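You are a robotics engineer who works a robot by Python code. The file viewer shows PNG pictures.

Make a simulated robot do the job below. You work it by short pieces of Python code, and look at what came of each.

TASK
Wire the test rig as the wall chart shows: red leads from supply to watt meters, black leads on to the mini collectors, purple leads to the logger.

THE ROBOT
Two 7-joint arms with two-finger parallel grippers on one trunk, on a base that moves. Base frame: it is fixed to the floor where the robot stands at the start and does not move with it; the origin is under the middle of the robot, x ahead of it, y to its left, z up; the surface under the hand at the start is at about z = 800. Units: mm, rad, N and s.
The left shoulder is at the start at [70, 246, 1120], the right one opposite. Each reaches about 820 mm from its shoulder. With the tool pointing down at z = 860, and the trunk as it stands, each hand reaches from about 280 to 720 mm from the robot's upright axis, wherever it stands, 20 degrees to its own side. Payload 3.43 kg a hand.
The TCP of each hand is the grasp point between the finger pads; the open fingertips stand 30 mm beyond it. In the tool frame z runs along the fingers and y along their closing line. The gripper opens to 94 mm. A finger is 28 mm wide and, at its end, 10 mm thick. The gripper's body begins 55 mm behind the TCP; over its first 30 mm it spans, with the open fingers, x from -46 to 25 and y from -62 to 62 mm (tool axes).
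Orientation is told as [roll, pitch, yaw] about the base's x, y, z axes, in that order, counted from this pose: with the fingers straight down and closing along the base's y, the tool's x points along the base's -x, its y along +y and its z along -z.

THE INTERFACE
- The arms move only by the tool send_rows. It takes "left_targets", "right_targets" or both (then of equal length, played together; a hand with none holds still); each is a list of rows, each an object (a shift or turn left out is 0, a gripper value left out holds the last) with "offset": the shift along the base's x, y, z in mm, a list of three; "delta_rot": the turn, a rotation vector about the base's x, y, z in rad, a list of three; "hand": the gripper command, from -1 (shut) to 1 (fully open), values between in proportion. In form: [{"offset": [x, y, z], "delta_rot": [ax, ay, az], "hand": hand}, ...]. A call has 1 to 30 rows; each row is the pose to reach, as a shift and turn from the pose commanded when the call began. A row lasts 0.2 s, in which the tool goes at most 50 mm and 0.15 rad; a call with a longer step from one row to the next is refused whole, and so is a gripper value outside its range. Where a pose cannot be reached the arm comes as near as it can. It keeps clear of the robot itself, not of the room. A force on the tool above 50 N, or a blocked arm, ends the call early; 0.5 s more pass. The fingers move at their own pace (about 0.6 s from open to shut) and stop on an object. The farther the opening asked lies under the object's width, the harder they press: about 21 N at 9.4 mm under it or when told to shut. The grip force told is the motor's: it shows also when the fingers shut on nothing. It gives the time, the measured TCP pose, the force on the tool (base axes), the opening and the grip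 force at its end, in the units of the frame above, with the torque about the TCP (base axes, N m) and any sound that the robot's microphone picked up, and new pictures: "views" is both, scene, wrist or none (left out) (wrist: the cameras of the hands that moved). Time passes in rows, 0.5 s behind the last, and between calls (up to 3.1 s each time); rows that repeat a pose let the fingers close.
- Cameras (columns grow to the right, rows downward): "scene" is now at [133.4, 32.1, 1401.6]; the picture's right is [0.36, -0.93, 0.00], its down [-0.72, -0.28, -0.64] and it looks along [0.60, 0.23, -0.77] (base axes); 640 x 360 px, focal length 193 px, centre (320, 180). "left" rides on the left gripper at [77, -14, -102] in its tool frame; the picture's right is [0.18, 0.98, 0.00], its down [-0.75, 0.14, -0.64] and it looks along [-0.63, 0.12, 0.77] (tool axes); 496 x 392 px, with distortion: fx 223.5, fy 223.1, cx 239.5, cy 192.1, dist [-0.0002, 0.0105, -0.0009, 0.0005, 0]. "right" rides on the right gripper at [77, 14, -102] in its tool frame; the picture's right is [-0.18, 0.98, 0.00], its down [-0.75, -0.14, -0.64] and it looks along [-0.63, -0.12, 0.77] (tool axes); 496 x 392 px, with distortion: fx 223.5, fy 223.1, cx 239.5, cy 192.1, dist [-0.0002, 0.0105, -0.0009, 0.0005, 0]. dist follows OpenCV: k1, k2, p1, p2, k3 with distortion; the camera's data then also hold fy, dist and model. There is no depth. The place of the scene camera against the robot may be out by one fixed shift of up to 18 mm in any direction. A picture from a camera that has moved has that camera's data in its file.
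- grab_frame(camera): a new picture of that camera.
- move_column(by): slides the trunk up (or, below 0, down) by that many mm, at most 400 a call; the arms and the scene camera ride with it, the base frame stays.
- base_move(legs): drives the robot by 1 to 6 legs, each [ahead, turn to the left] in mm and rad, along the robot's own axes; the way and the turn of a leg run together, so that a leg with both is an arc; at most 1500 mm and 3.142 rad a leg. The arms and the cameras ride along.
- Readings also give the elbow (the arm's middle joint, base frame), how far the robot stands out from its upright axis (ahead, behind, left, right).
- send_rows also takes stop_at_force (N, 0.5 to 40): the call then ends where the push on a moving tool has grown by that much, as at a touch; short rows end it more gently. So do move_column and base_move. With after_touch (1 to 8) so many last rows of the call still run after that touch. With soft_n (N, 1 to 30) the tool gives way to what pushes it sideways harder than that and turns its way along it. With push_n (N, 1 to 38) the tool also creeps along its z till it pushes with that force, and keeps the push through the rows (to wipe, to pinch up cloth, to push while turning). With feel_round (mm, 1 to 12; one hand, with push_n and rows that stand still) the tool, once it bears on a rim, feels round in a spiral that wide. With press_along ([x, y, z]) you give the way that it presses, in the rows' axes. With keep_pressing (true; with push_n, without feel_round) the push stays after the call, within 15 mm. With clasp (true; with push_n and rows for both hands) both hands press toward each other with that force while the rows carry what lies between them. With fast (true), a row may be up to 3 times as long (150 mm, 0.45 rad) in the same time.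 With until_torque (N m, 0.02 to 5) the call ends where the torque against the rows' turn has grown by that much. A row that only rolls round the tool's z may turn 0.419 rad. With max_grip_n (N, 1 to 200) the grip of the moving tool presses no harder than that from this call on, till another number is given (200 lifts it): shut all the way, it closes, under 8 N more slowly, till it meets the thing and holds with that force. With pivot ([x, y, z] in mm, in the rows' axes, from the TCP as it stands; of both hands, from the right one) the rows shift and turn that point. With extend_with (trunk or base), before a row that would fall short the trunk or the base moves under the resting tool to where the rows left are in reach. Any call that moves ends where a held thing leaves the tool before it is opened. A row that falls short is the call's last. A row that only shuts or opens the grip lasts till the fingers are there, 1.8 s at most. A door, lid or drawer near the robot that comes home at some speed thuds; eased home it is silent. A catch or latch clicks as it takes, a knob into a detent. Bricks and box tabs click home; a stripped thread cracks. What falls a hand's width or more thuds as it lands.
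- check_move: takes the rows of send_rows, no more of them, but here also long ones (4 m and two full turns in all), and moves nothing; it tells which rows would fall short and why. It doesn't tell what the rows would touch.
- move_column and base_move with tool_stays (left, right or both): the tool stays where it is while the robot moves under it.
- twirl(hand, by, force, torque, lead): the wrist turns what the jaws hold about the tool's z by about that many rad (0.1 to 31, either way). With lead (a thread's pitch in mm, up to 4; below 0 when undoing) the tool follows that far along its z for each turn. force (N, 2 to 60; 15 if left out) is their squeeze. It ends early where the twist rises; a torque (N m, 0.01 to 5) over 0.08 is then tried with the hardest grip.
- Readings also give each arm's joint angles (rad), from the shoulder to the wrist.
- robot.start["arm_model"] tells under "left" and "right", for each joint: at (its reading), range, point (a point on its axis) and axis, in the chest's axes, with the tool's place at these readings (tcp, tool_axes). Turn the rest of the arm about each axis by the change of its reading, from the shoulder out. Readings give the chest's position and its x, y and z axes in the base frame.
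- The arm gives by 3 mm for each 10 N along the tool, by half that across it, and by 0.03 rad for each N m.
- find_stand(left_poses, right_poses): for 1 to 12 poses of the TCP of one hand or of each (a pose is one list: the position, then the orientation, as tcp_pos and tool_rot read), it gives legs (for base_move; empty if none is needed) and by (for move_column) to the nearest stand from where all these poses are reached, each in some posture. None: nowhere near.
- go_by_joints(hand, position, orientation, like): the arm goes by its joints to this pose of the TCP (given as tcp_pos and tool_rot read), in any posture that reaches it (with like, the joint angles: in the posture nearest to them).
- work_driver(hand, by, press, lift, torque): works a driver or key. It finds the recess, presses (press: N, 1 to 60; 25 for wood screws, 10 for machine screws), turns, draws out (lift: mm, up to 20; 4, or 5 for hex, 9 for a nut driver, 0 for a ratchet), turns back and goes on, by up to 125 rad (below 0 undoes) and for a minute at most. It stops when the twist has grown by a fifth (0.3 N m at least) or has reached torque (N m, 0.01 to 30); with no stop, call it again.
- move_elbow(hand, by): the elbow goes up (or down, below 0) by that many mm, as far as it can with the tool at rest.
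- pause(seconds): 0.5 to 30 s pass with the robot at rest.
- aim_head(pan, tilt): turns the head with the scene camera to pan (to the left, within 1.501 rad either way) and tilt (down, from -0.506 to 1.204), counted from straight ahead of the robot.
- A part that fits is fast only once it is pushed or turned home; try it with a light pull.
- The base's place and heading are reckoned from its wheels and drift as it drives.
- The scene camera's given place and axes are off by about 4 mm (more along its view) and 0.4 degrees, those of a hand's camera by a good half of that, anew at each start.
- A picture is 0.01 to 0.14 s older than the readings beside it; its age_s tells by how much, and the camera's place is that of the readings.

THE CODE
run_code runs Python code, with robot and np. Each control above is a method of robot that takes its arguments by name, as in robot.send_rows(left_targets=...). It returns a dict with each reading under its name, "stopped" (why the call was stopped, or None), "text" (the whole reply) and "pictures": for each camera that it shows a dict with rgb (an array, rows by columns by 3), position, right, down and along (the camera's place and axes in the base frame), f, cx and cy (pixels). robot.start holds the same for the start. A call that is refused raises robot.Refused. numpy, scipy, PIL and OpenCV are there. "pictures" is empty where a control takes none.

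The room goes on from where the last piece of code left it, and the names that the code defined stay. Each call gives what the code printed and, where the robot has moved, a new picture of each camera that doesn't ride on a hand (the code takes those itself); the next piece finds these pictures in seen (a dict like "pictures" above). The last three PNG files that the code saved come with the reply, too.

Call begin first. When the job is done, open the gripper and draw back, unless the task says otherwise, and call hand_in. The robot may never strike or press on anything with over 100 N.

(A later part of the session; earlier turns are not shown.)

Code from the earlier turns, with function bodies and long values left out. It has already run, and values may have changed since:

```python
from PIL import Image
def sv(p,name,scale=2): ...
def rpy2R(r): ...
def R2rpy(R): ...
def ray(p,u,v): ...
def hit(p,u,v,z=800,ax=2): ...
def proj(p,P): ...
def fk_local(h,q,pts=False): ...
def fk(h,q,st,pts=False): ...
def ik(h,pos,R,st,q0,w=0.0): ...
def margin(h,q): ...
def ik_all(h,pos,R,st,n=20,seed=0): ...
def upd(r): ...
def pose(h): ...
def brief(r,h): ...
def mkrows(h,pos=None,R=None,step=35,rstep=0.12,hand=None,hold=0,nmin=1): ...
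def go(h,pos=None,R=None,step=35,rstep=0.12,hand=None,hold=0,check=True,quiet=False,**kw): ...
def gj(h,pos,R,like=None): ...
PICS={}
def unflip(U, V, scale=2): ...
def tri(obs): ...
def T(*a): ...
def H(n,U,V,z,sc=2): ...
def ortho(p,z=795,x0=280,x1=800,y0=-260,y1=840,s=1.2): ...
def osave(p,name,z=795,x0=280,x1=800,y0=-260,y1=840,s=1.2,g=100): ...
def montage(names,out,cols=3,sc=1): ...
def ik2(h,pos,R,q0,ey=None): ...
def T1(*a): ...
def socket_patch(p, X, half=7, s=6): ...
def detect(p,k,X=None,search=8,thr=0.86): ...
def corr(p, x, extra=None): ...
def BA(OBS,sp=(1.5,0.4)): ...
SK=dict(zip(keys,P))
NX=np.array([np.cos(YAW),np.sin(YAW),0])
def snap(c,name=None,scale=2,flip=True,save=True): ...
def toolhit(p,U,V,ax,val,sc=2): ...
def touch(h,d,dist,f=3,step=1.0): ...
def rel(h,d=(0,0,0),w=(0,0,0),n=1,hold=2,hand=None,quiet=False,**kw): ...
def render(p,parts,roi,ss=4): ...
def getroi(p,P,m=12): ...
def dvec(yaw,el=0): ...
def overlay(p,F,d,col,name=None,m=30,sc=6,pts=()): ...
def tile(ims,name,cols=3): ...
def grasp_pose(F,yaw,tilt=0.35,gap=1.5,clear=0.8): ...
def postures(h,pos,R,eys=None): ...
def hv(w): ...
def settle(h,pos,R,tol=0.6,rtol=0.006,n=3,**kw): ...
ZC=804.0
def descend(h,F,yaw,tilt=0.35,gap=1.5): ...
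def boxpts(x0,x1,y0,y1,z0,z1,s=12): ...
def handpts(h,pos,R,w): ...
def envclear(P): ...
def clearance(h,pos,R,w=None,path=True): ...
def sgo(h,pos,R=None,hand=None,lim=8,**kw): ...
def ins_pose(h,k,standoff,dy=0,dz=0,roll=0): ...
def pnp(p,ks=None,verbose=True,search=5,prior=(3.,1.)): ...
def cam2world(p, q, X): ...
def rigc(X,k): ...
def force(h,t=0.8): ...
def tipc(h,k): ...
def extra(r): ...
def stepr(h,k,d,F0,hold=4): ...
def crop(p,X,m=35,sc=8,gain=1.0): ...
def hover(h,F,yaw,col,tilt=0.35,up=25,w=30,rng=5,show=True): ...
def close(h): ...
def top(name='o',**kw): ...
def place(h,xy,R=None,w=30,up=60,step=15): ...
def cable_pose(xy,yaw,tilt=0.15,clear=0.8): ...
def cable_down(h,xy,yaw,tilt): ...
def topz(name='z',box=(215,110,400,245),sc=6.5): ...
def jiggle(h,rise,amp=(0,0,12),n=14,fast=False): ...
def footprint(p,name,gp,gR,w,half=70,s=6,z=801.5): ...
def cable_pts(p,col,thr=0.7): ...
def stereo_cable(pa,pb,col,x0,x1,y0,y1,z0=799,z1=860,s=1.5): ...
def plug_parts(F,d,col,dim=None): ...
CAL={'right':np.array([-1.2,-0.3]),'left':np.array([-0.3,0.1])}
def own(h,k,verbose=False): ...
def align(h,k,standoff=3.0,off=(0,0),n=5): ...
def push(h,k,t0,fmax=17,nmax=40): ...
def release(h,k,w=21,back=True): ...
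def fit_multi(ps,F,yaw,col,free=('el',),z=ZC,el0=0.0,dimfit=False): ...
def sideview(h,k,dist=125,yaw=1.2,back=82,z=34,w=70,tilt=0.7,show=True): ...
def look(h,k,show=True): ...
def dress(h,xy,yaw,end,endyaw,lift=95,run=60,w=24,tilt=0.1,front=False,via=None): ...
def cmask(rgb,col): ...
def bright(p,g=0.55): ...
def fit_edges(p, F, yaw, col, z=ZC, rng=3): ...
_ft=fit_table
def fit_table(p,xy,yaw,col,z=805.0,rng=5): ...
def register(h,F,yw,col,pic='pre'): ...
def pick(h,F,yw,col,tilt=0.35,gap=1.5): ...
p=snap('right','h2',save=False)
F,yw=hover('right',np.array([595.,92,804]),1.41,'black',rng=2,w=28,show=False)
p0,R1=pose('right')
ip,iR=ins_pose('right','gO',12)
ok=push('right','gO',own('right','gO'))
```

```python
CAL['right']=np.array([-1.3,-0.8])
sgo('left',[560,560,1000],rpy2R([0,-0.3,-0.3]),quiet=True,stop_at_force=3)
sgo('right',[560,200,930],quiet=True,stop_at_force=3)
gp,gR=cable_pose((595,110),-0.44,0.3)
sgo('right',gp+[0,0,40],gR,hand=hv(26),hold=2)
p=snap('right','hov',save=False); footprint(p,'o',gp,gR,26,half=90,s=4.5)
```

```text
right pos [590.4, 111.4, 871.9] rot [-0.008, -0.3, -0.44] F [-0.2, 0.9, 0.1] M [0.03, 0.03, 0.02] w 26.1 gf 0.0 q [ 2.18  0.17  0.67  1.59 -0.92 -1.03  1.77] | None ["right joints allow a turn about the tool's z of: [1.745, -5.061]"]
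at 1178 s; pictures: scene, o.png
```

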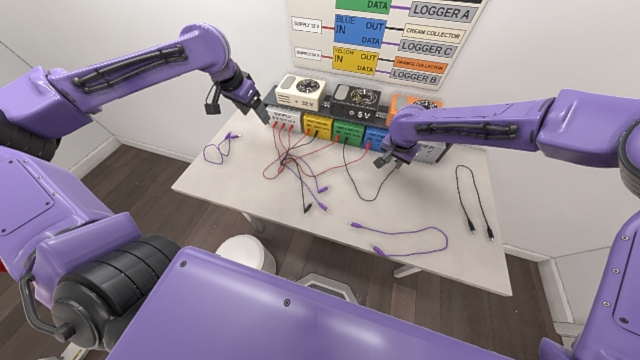

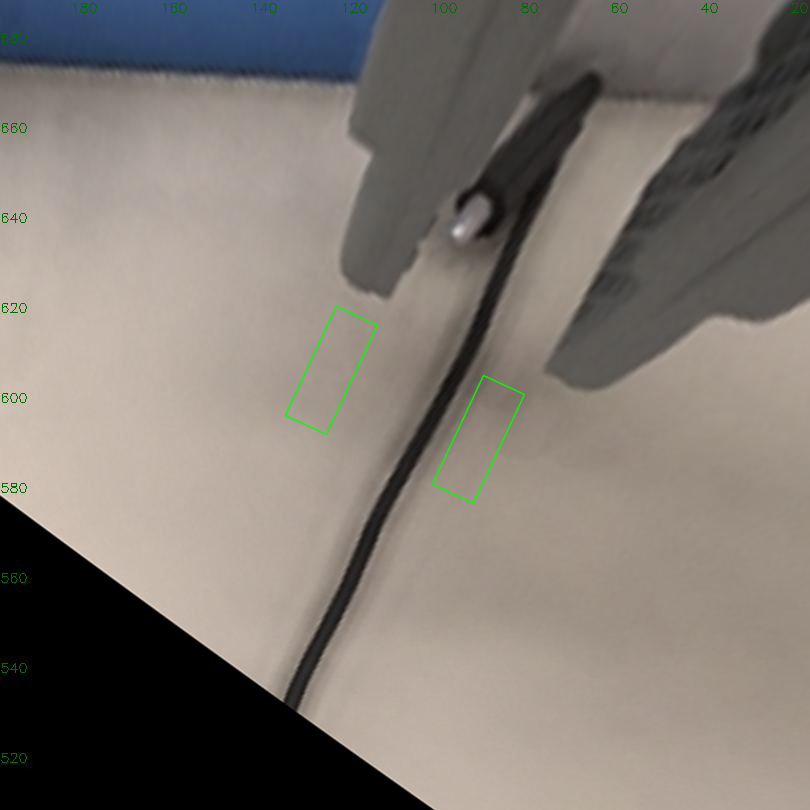

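```python
def dress(h,xy,yaw,end,endyaw,lift=95,run=60,w=24,tilt=0.1,front=False,via=None,back=(0,0)):
    gp,gR=cable_pose(xy,yaw,tilt)
    sgo(h,gp+[0,0,40],gR,hand=hv(w),quiet=True)
    cable_down(h,xy,yaw,tilt); r=close(h)
    if r[h+'_grip_width']<1.5: raise RuntimeError('missed')
    p0,R1=pose(h); sgo(h,p0+[*back,lift],step=12,quiet=True,stop_at_force=4)
    e=np.array([*end,0.]); d=dvec(endyaw)*(-1 if front else 1); R=rpy2R([0,-0.1,endyaw])
    if via is not None: sgo(h,[*via,832+lift],R,step=12,quiet=True,stop_at_force=4)
    sgo(h,e-d*run+[0,0,832+lift],R,step=12,quiet=True,stop_at_force=4)
    sgo(h,e-d*run+[0,0,832+lift*0.72],step=10,quiet=True,stop_at_force=4)
    sgo(h,e-d*run*0.55+[0,0,832+lift*0.38],step=8,quiet=True,stop_at_force=4)
    sgo(h,e+[0,0,837],step=8,quiet=True,stop_at_force=4)
    rel(h,hand=hv(w),hold=3,quiet=True); rel(h,[0,0,70],n=5,quiet=True)
def survey(h,xy,yaw=0.0,half=100,z=900,tilt=0.05,s=4):
    d=dvec(yaw); sgo(h,np.array([*xy,z])-d*25,rpy2R([0,-tilt,yaw]),hand=1,hold=2,quiet=True)
    p=snap(h,'h1',save=False); osave(p,'o',z=804,x0=xy[0]-half,x1=xy[0]+half,y0=xy[1]-half,y1=xy[1]+half,s=s,g=20); return p
dress('right',(594,103),-0.5,(465,60),0.0,lift=115,run=70,tilt=0.3,front=True,back=(-50,0))
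p=survey('right',(560,60))
```

```text
low z 800.2986454480822 [-1.773 -0.118 -0.497]
grip 2.4 21.2 [0.5, 0.4, 0.3]
at 1205 s; pictures: scene, o.png
```

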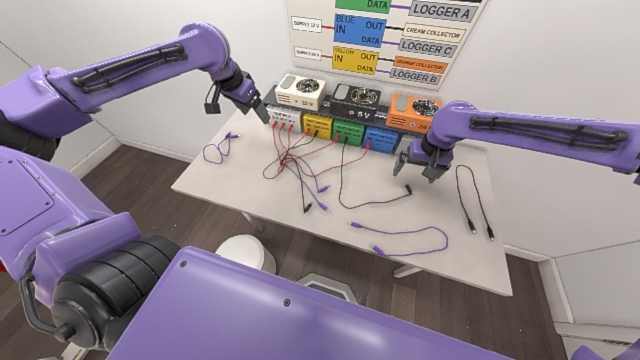

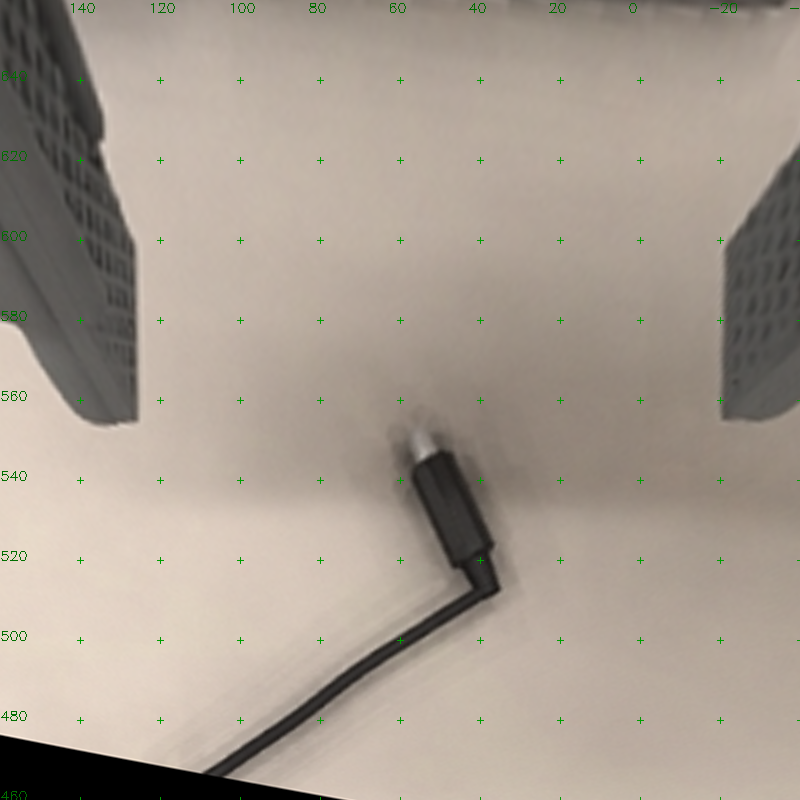

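```python
def fit_table(p,xy,yaw,col,z=805.0,rng=5):
    if col=='black':
        F,y,q=fit_edges(p,xy,yaw,col,z,min(rng,4)); return F-dvec(y)*(1.5 if p['hand']=='right' else 0),y,q
    return _ft(p,xy,yaw,col,z,rng)
F,yw,q=fit_table(p,(544,52),0.42,'black',z=ZC,rng=2); print(F,yw,q)
F,yw=hover('right',F,yw,'black',rng=2,w=26,show=False)
pick('right',F,yw,'black',gap=2.0)
p0,R1=pose('right'); sgo('right',p0+[0,10,110],step=12,quiet=True,stop_at_force=3)
ip,iR=ins_pose('right','black',70); sgo('right',ip+[0,0,10],iR,step=15,quiet=True,stop_at_force=3)
ip,iR=ins_pose('right','black',12); sgo('right',ip,iR,step=10,stop_at_force=3)
sideview('right','black',dist=135,back=90,z=40,tilt=0.68)
```

```text
[542.425  52.001 804.   ] 0.44124515531161956 0.78
right pos [520.2, 42.2, 858.4] rot [0.004, -0.349, 0.441] F [0.1, -0.3, -0.3] M [-0.02, -0.01, -0.01] w 26.1 gf 0.0 q [ 2.19  0.78  0.7   2.03 -1.34 -0.87  0.89] | None ["right joints allow a turn about the tool's z of: [4.189, -3.84]"]
fit [541.503  51.277 804.   ] 0.436 0.8
err [ 1.36  -1.445  0.318]
right pos [520.8, 39.0, 833.1] rot [-0.007, -0.35, 0.443] F [0.2, -0.1, 0.9] M [-0.01, -0.02, 0.01] w 25.8 gf 0.1 q [ 2.14  0.76  0.69  2.02 -1.42 -0.83  0.92] | stopped in row 11 (right hand): the force on the tool changed by as much as was asked; the commanded pose now lies on the row's line, as far along as the tool got ["right joints allow a turn about the tool's z of: [4.363, -3.84]", "stopped in row 11 (right hand): the force on the tool changed by as much as was asked; the commanded pose now lies on the row's line, as far along as the tool got"]
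corner z 800.118939746327 xy err [ 2.36  -1.545]
grip 10.1 21.1 [-0.7, 1.2, 1.9]
plug in tool [-13.28    1.184  35.692] [-0.939  0.001  0.343] 0.87 gap 1.3
right pos [651.4, 286.7, 964.6] rot [0.0, -0.351, -0.059] F [0.2, -0.7, -0.9] M [-0.04, 0.01, -0.01] w 10.1 gf 21.1 q [ 2.04 -0.22  0.9   0.91 -0.64 -1.34  1.34] | None ["right joints allow a turn about the tool's z of: [1.745, -4.538]"]
pnp right ['yD', 'bO', 'bD', 'A', 'orange'] [-1.57  2.92  0.78 -1.1  -1.32  0.9 ] max px 0.05
pnp left ['cream'] [ 0.14 -2.24 -0.59 -2.12 -0.34  1.18] max px 0.0
own [-12.15    0.638  -2.186] arm [-12.33    1.19   -0.763]
at 1236 s; pictures: scene, grip.png, side.png, m.png
```

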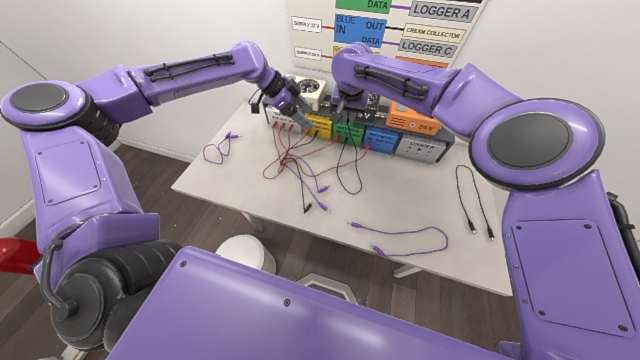

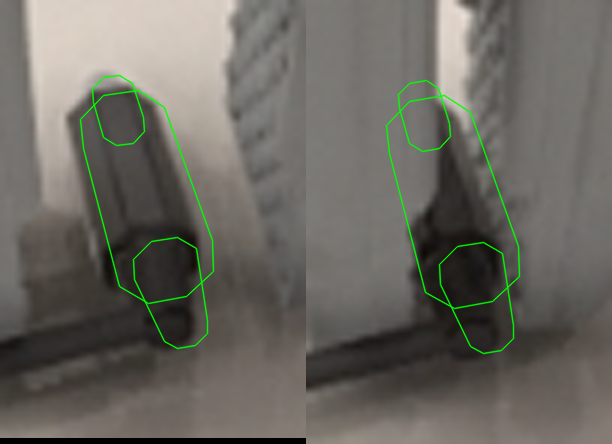

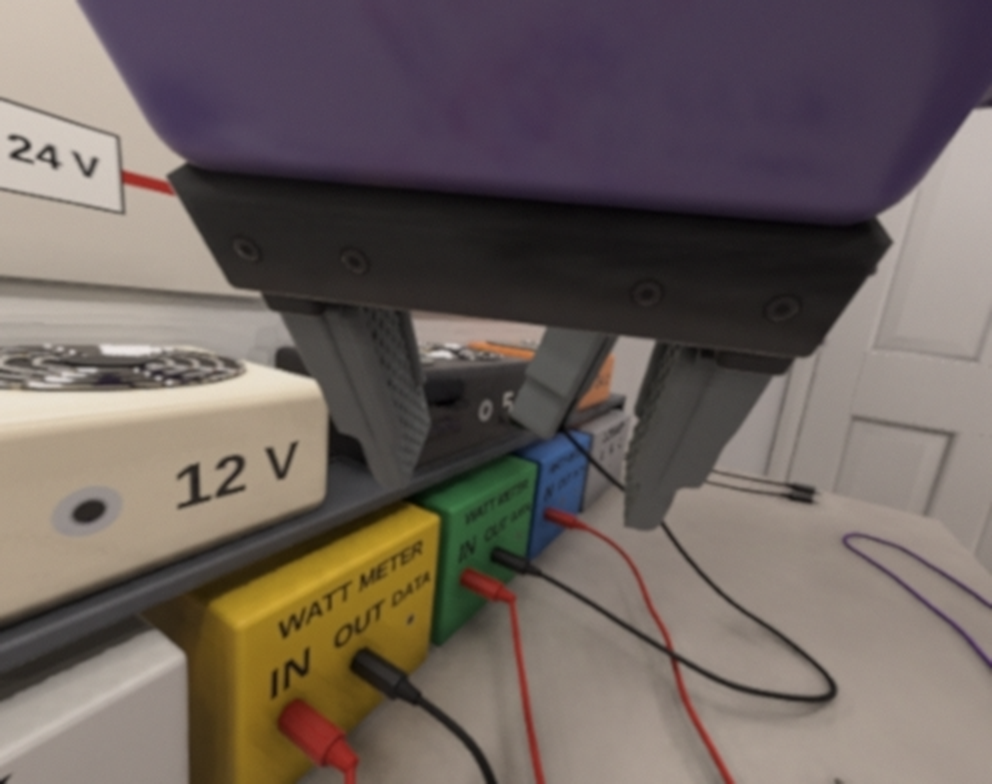

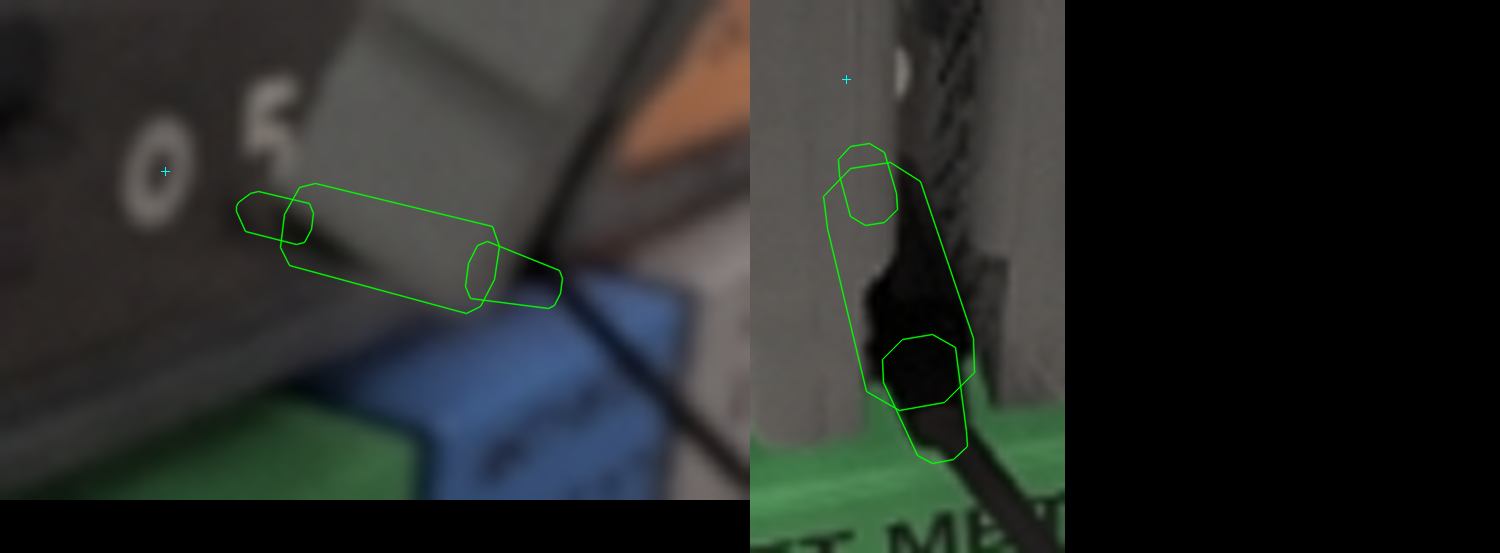

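```python
t=align('right','black',off=(0.3,-0.2),n=3); ok=push('right','black',own('right','black'))
if ok:
    release('right','black',w=24)
    pl=snap('left','l',save=False); pr=snap('right','r',save=False); tile([crop(bright(x,0.6),SK['black']-NX*10,sc=6) for x in(pl,pr)],'z',2)
```

```text
pnp right ['yD', 'bO', 'bD', 'A', 'orange'] [-1.65  2.91  0.79 -1.11 -1.35  0.91] max px 0.06
own [-12.15   0.66  -2.18] arm [-12.33   1.19  -0.76]
own [-2.82  0.02  1.3 ] arm [-2.8  -0.06  2.27]
own [-3.73 -2.76  0.68] arm [-3.15 -1.76  0.84]
-0.5,-3.3,-1.8:f-0.1,-0.2,-0.1 | -0.5,-4.1,-1.9:f0.3,0.0,0.2 | 1.9,-2.4,-0.5:f-0.8,1.0,0.8 | 2.8,-3.1,-1.1:f-2.0,0.2,-1.4 | 3.2,-3.2,-1.2:f-2.5,0.6,0.7 | 2.9,-3.7,-2.3:f-3.9,-1.3,0.8 | 2.8,-3.3,-1.6:f-4.8,-0.4,-0.8 | 4.6,-3.2,-2.1:f-6.2,-0.9,0.9 | 4.7,-3.3,-2.1:f-6.9,-1.2,-0.1 | 4.9,-3.2,-2.0:f-7.5,-0.1,-0.4 | 4.9,-1.9,-1.4:f-8.9,-0.6,-0.6 | 6.5,-3.1,-1.5:f-9.7,0.3,-0.6 | 6.6,-3.1,-1.5:f-7.9,0.2,0.9 | 8.8,-3.8,-0.7:f-7.3,1.1,0.7['heard: snap'] | 10.9,-2.7,-0.7:f-8.0,-0.3,0.6 | 10.7,-2.7,-0.9:f-9.9,-0.5,-1.2 | 10.9,-2.7,-0.8:f-11.6,-1.6,0.3 | 11.0,-2.7,-0.7:f-14.8,-0.8,0.5
own now [10.88 -0.81  0.73] snap True w 10.1
pull test 10.9:f-9.2,1.0,0.5 | 10.9:f0.2,4.1,-0.2 | 10.8:f3.4,3.5,0.3 | 10.9:f-3.2
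at 1269 s; pictures: scene, z.png
```

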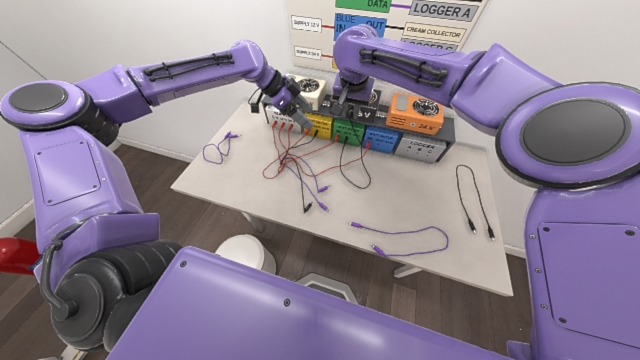

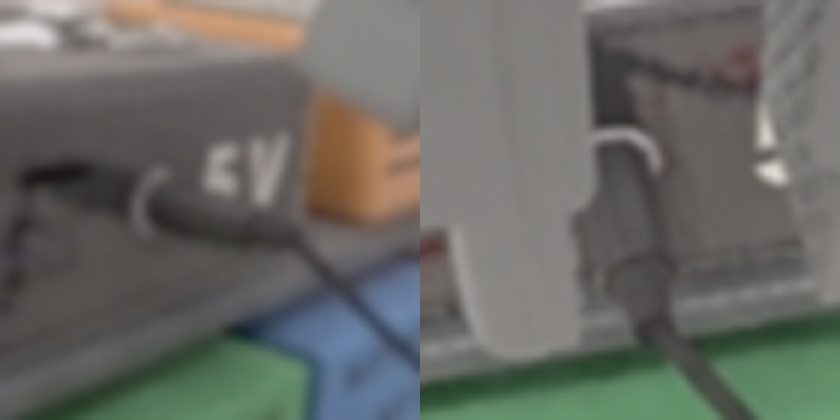

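```python
sgo('left',[560,560,1020],rpy2R([0,-0.3,-0.3]),quiet=True,stop_at_force=3)
sgo('right',[560,200,1030],quiet=True,stop_at_force=3)
sgo('right',[520,-50,980],rpy2R([0,-0.2,1.3]),quiet=True)
sgo('right',[480,-130,920],rpy2R([0,-0.2,2.6]),quiet=True)
F,yw=hover('right',np.array([444.,-141,804]),3.31,'black',rng=4,w=28)
```

```text
right pos [468.1, -136.6, 859.6] rot [0.002, -0.352, -2.977] F [0.4, 0.5, 0.0] M [0.01, -0.01, 0.02] w 28.3 gf 0.0 q [ 1.81  1.07  1.12  1.66 -0.67 -2.04 -2.12] | None ["right joints allow a turn about the tool's z of: [6.283, -1.047]"]
fit [ 434.802 -143.085  804.   ] 3.382 0.87
at 1289 s; pictures: scene, hov.png, fit.png
```

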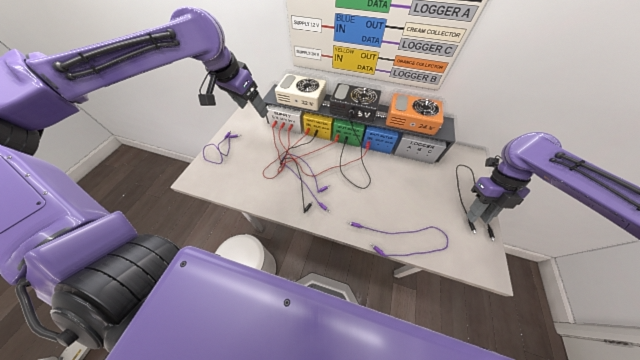

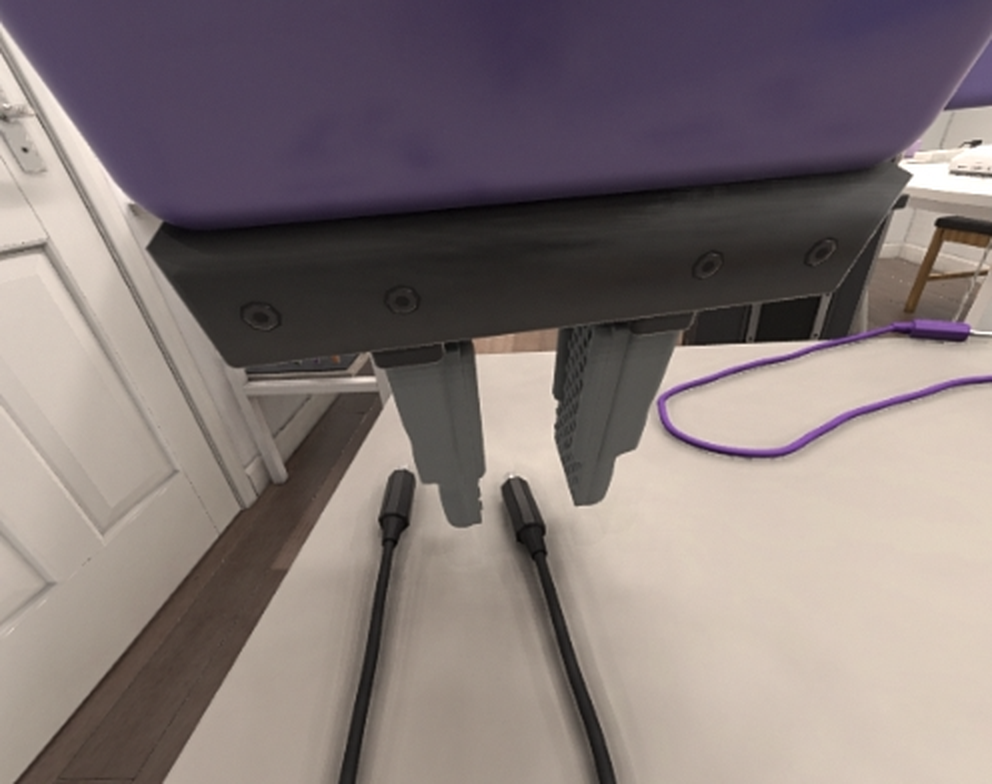

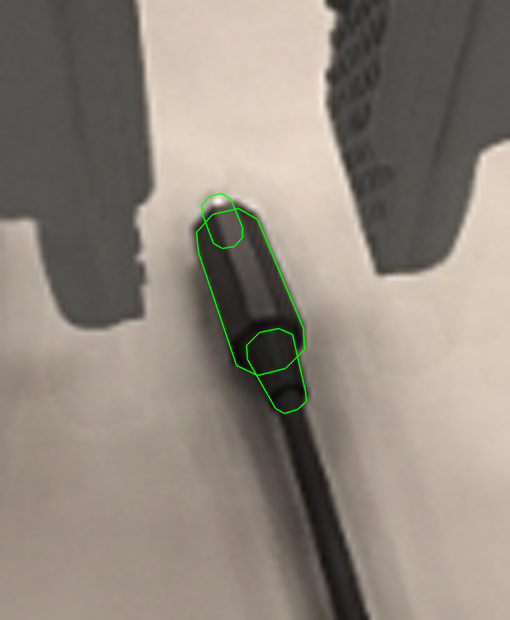

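```python
pick('right',F,yw,'black',gap=2.0)
p0,R1=pose('right'); sgo('right',p0+[10,15,60],step=12,quiet=True,stop_at_force=3)
sgo('right',[500,-20,920],rpy2R([0,-0.35,2.2]),step=12,quiet=True,stop_at_force=3)
sgo('right',[540,80,930],rpy2R([0,-0.35,1.1]),step=12,quiet=True,stop_at_force=3)
top()
```

```text
err [-0.309 -0.768 -0.082]
right pos [459.4, -136.7, 832.6] rot [0.003, -0.345, -2.909] F [-0.1, -0.3, 1.1] M [-0.01, 0.0, -0.01] w 28.3 gf 0.1 q [ 1.77  1.08  1.12  1.7  -0.77 -1.97 -2.2 ] | stopped in row 10 (right hand): the force on the tool changed by as much as was asked; the commanded pose now lies on the row's line, as far along as the tool got ["right joints allow a turn about the tool's z of: [6.283, -0.873]", "stopped in row 10 (right hand): the force on the tool changed by as much as was asked; the commanded pose now lies on the row's line, as far along as the tool got"]
corner z 799.6331099854264 xy err [-0.109  0.332]
grip 10.1 21.0 [-0.6, -0.4, 1.0]
plug in tool [-12.579   0.22   35.302] [-0.941  0.014  0.338] 0.89 gap 0.5
at 1309 s; pictures: scene, grip.png, o.png
```

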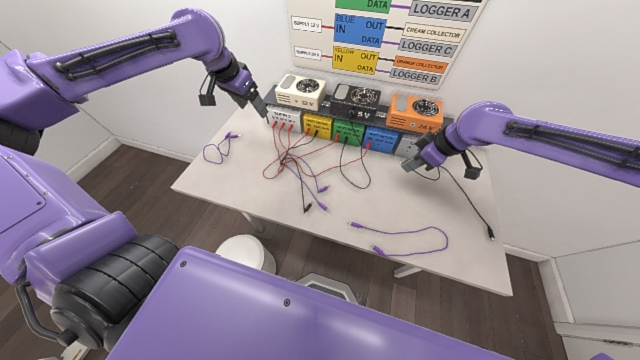

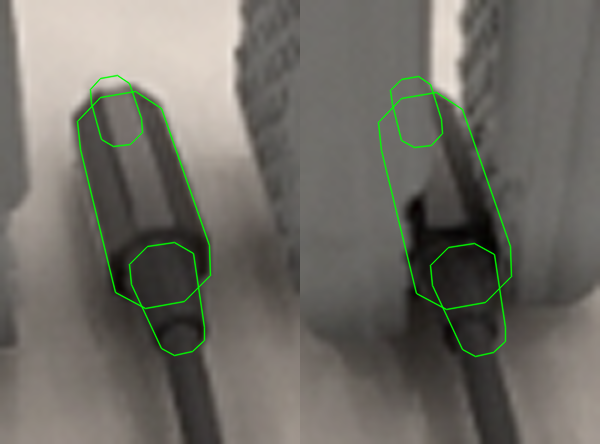

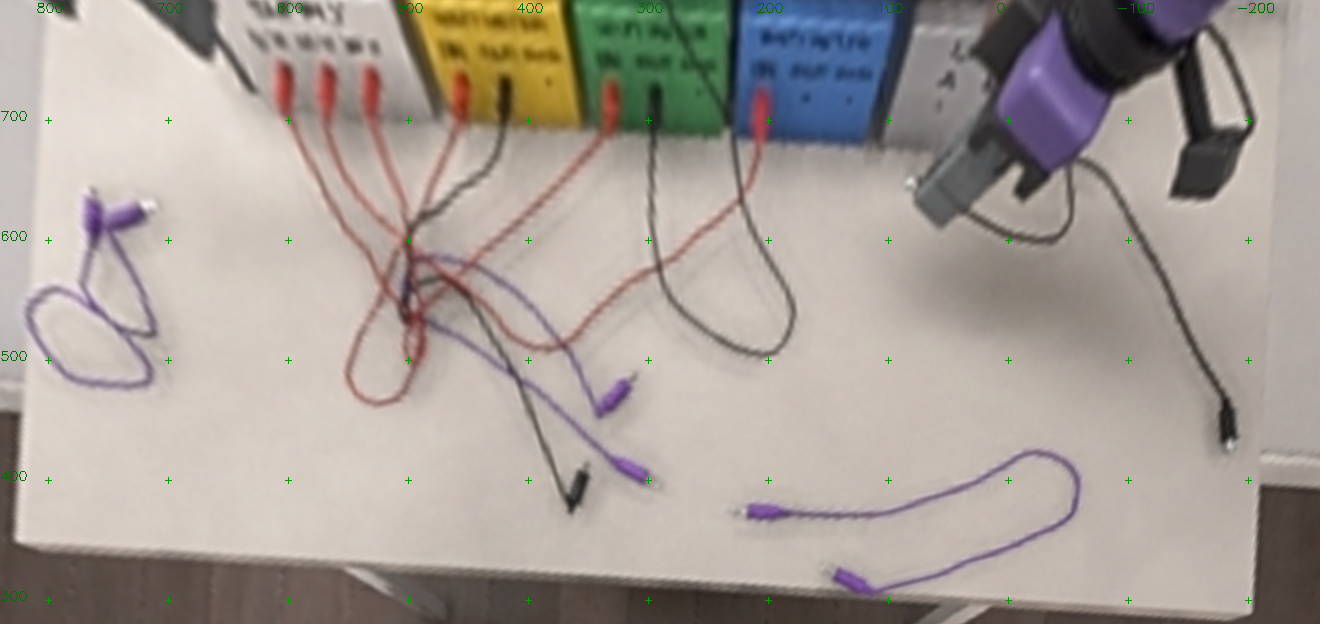

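```python
ip,iR=ins_pose('right','bO',40); sgo('right',ip+[0,-15,35],iR,step=12,quiet=True,stop_at_force=3)
ip,iR=ins_pose('right','bO',12); sgo('right',ip,iR,step=10,stop_at_force=3)
ph=snap('right','own'); 
t=align('right','bO',off=(0.2,0.0),n=3); ok=push('right','bO',own('right','bO'))
if ok:
    release('right','bO',w=20)
    pr=snap('right','r',save=False); Image.fromarray(crop(bright(pr,0.7),SK['bO']-NX*10,sc=6)).save('z.png')
```

```text
right pos [625.3, 169.9, 865.9] rot [0.001, -0.341, -0.062] F [-0.3, 0.3, -0.6] M [0.01, 0.0, -0.02] w 10.1 gf 21.3 q [ 2.16 -0.02  0.59  1.42 -0.76 -0.83  1.25] | None ["right joints allow a turn about the tool's z of: [1.92, -4.538]"]
pnp right ['A', 'B', 'C'] [-0.25  0.55  0.33 -0.84  0.32  0.49] max px 0.04
own [-13.11  -1.2   -1.62] arm [-13.58  -0.36  -1.63]
own [-2.55  0.3   0.01] arm [-3.    0.56  1.2 ]
own [-3.34  0.9   0.41] arm [-3.65  0.42  1.03]
-1.0,-4.0,-0.9:f0.0,-0.4,-0.0 | -1.0,-1.6,-1.0:f-0.4,-0.4,0.1 | -0.9,-1.4,-1.3:f-0.4,0.0,0.1 | 1.3,-1.7,-2.4:f-0.3,-0.1,-0.1 | 3.0,-1.4,-2.7:f-0.9,-0.1,0.2 | 3.5,-1.5,-2.4:f-1.9,0.3,0.7 | 4.3,-1.4,-1.7:f-2.5,2.5,1.0 | 3.9,-1.2,-1.3:f-4.1,1.3,-0.2 | 5.5,-1.0,-0.5:f-4.9,1.1,-0.1 | 5.8,-1.0,-0.5:f-5.5,0.6,-0.0 | 6.2,-1.7,-0.2:f-6.4,0.3,0.6 | 6.4,-1.7,-0.2:f-7.7,0.2,0.4 | 6.8,-1.6,-1.6:f-8.7,-0.6,0.5 | 7.1,-1.7,-1.6:f-9.6,0.6,-0.8 | 10.4,-2.0,-2.3:f-9.0,0.8,0.2 | 10.2,-1.4,-1.3:f-8.4,0.4,-1.2['heard: snap'] | 12.0,0.2,-1.6:f-8.1,-0.4,0.6 | 12.0,0.2,-1.7:f-9.3,-0.4,-1.1 | 12.0,0.2,-1.6:f-12.1,-0.5,0.2 | 12.1,0.2,-1.7:f-15.1,0.1,0.0
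own now [11.64  0.66 -2.29] snap True w 10.1
pull test 11.5:f-7.9,-0.1,0.3 | 11.5:f-0.2,1.0,0.0 | 11.5:f2.8,-0.7,1.1 | 11.4:f-1.8
at 1351 s; pictures: scene, own.png, z.png
```

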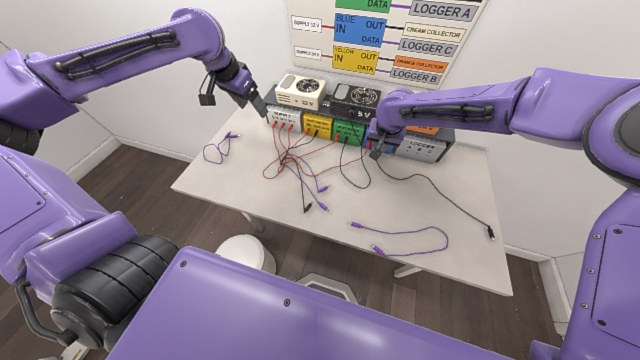

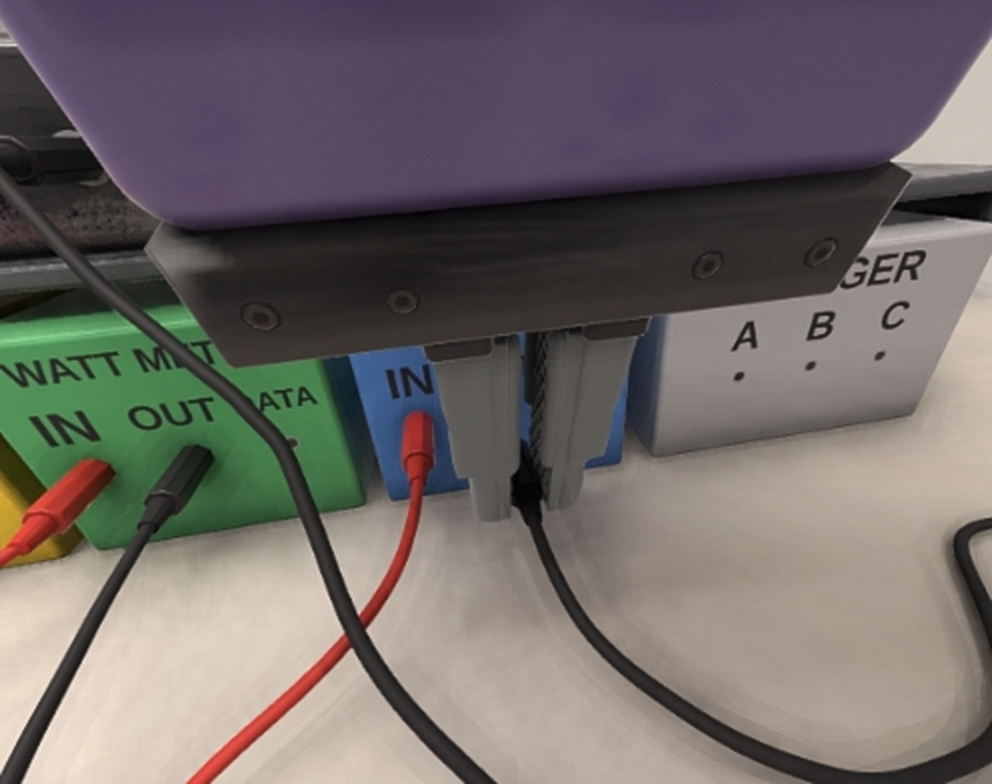

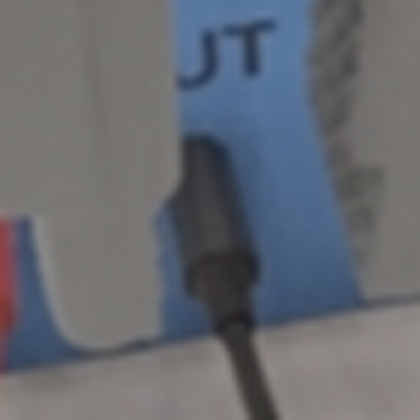

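```python
sgo('right',[560,100,980],quiet=True,stop_at_force=3)
sgo('right',[500,-100,960],rpy2R([0,-0.2,1.4]),quiet=True)
sgo('right',[470,-170,920],rpy2R([0,-0.2,2.7]),quiet=True)
F,yw=hover('right',np.array([434.,-190,804]),3.25,'black',rng=4,w=28,show=False)
overlay(PICS['hov'],F,dvec(yw),'black','fit',m=40,sc=4);
```

```text
right pos [458.3, -186.0, 857.9] rot [0.006, -0.342, -3.032] F [0.8, 0.2, 0.3] M [0.0, -0.01, 0.02] w 27.9 gf 0.1 q [ 2.03  1.11  0.84  1.63 -0.67 -1.94 -2.27] | None ["right joints allow a turn about the tool's z of: [6.283, -0.873]"]
fit [ 426.058 -190.379  804.   ] 3.229 0.89
at 1365 s; pictures: scene, fit.png
```

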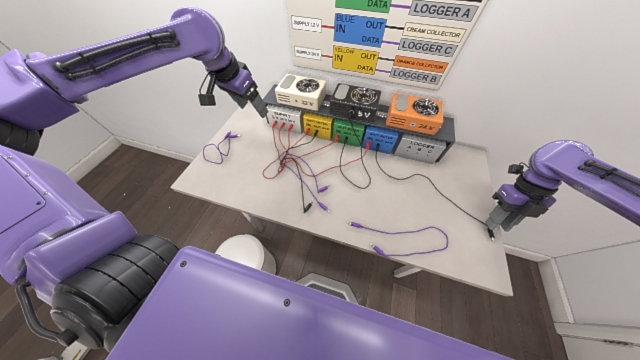

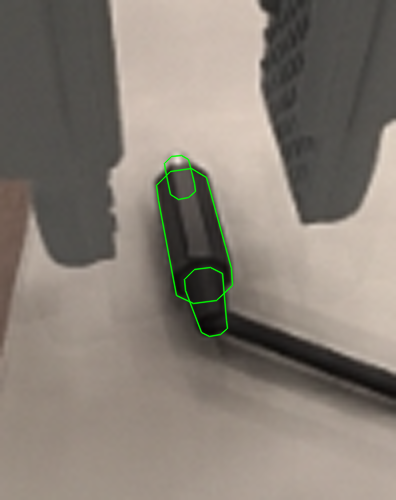

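```python
print(F,yw,pose('right'),pose('left'))
top()
```

```text
[ 426.058 -190.379  804.   ] 3.2285508861113072 (array([ 458.3, -186. ,  857.9]), array([[ 0.936,  0.111, -0.333],
       [ 0.103, -0.994, -0.043],
       [-0.335,  0.006, -0.942]])) (array([ 561. ,  561.8, 1020.9]), array([[-0.912,  0.297,  0.282],
       [ 0.284,  0.955, -0.088],
       [-0.296,  0.   , -0.955]]))
at 1365 s; pictures: o.png
```

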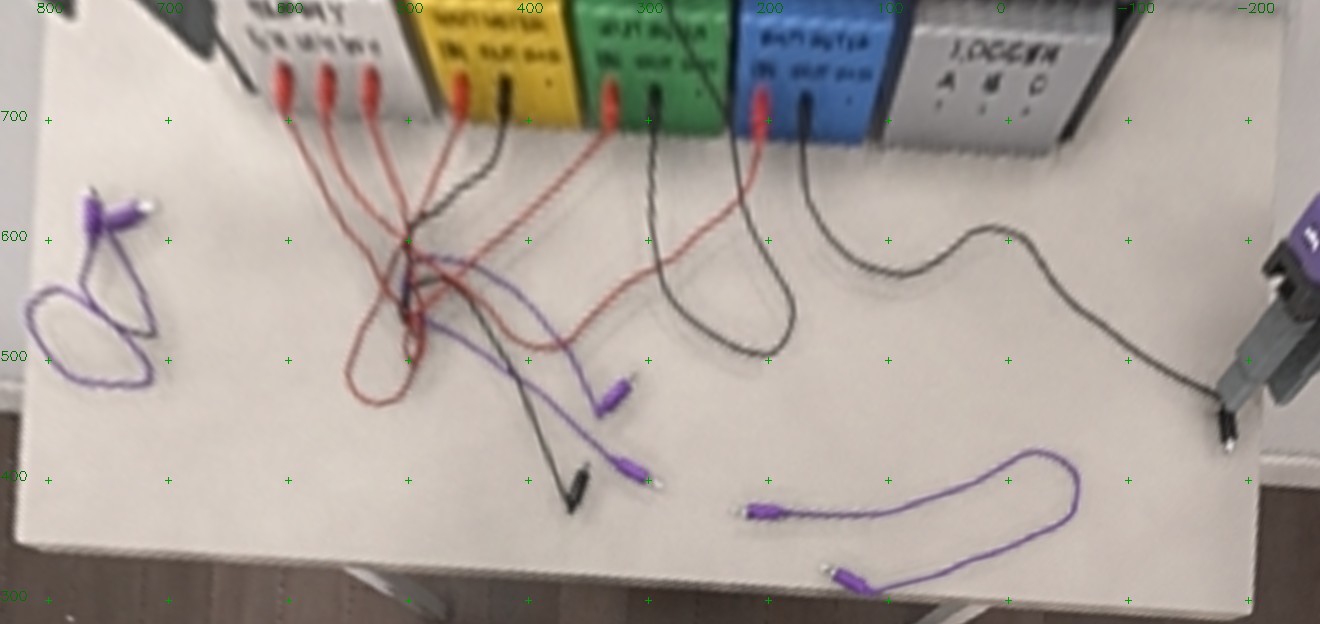

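```python
descend('right',F,yw,gap=-1); close('right')
rel('right',[0,0,50],n=4,quiet=True)
p=snap('right','h1')
```

```text
err [ 0.789  0.231 -0.082]
right pos [448.6, -189.3, 833.1] rot [0.001, -0.35, -3.055] F [-0.4, 0.7, 0.7] M [-0.01, 0.02, 0.0] w 27.9 gf 0.0 q [ 1.99  1.13  0.82  1.64 -0.72 -1.87 -2.29] | stopped in row 8 (right hand): the force on the tool changed by as much as was asked; the commanded pose now lies on the row's line, as far along as the tool got ["right joints allow a turn about the tool's z of: [6.283, -0.698]", "stopped in row 8 (right hand): the force on the tool changed by as much as was asked; the commanded pose now lies on the row's line, as far along as the tool got"]
corner z 800.1182634007919 xy err [ 0.189 -0.869]
grip 10.0 20.9 [-0.1, -0.1, -0.4]
at 1373 s; pictures: scene, h1.png
```

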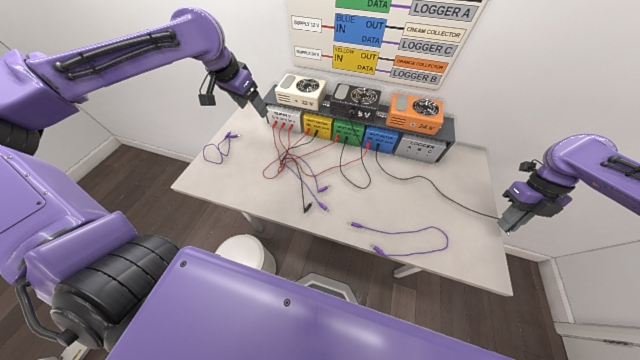

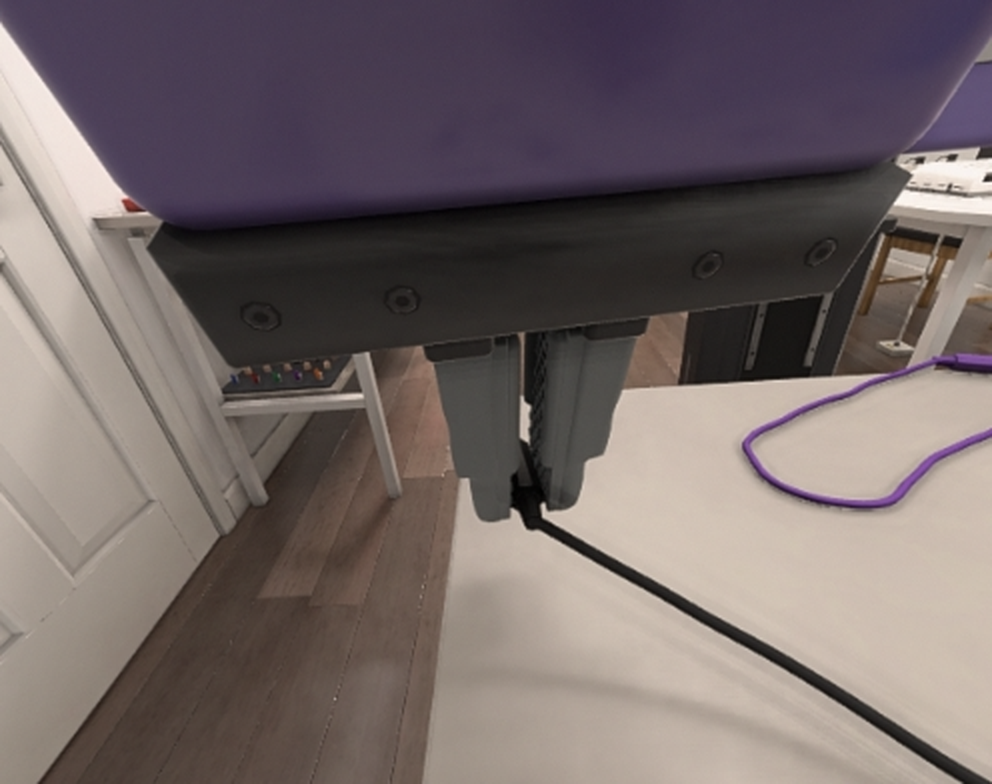

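```python
for xy,y_ in (((455,-140),2.3),((445,-40),1.5)):
    sgo('right',[*xy,885],rpy2R([0,-0.35,y_]),step=20,quiet=True,stop_at_force=4)
for F_,y_ in (((455,150,804),0.8),((455,150,804),0.6),((455,150,804),0.3)):
    gp,gR=grasp_pose(np.array(F_),y_,0.35)
    print(y_,robot.check_move(left_targets=mkrows('left',gp,gR,50,0.15,None,0))['text'][:300])
top()
```

```text
0.8 every row is in reach
0.6 every row is in reach
0.3 every row is in reach
at 1380 s; pictures: scene, o.png
```

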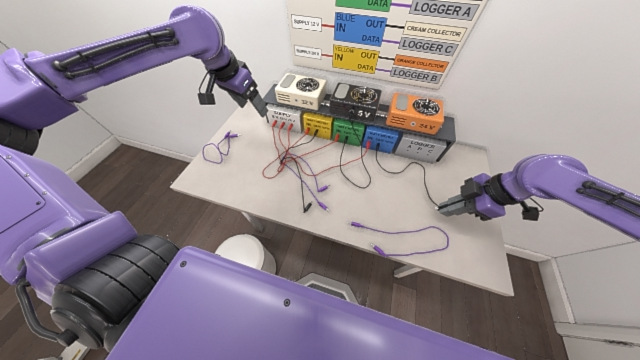

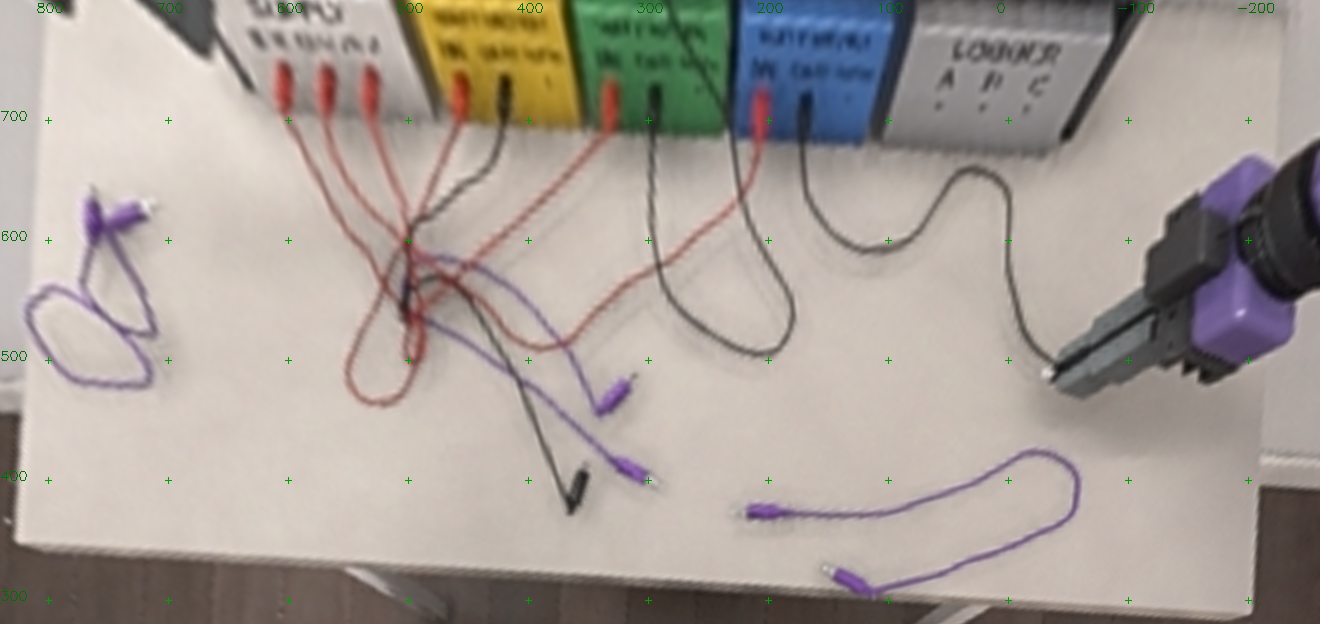

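```python
sgo('right',[425,60,860],rpy2R([0,-0.35,1.4]),step=20,quiet=True,stop_at_force=4)
sgo('right',[425,150,845],rpy2R([0,-0.35,1.2]),step=15,quiet=True,stop_at_force=4)
sgo('right',[432,158,842],rpy2R([0,-0.35,0.85]),step=15,quiet=True,stop_at_force=4)
p=snap('right','h1'); top()
```

```text
at 1390 s; pictures: scene, h1.png, o.png
```

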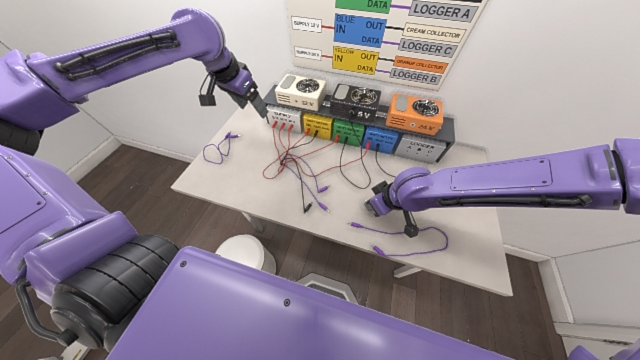

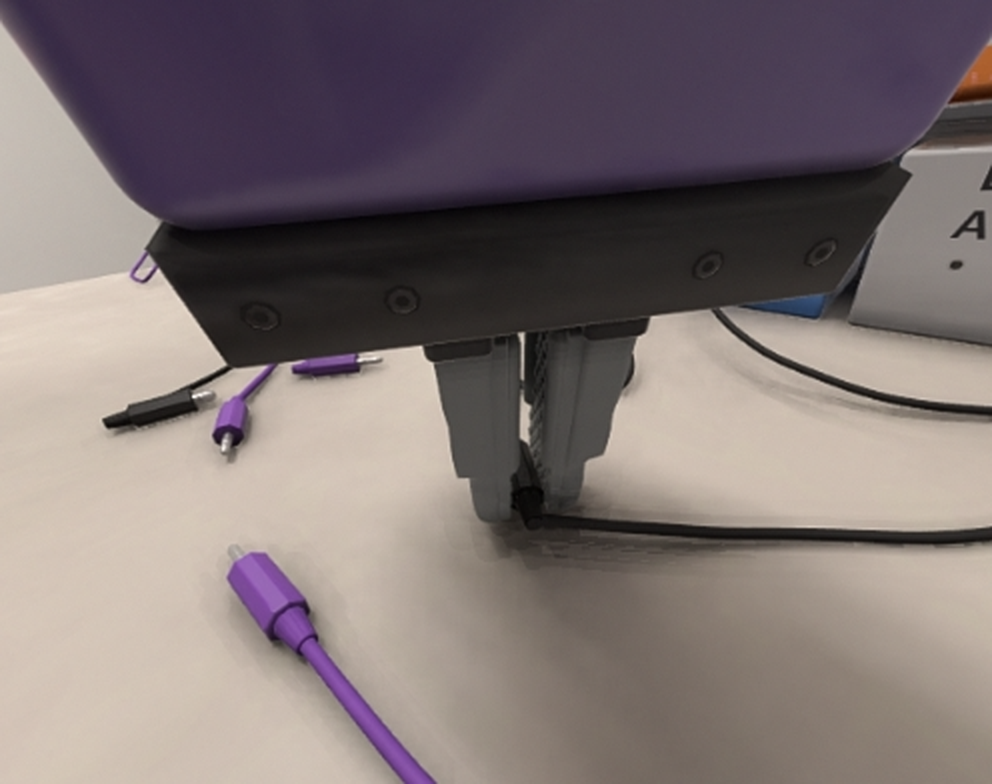

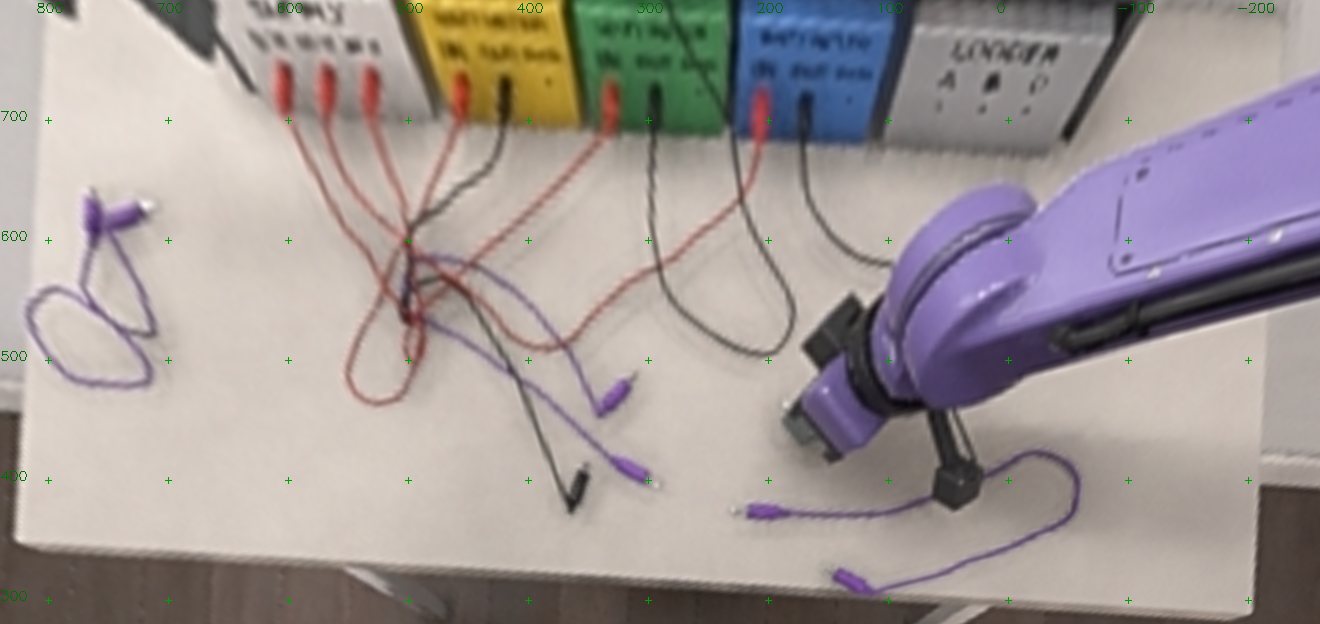

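```python
pp,RR=pose('right'); 
place('right',pp[:2],w=24,up=70)
Fg=pp+RR@[-14,0,30]; print(Fg)
sgo('right',[470,-100,990],rpy2R([0,-0.35,0.6]),hand=hv(70),quiet=True)
top()
```

```text
right pos [430.6, 157.1, 904.4] rot [-0.001, -0.355, 0.849] F [-0.1, -0.1, -0.1] M [0.0, -0.02, 0.02] w 24.0 gf 0.1 q [ 2.42  0.51  0.74  2.25 -1.14 -0.71  0.72] | None ["right joints allow a turn about the tool's z of: [4.189, -3.84]"]
[446.826 173.764 815.99 ]
at 1397 s; pictures: scene, o.png
```

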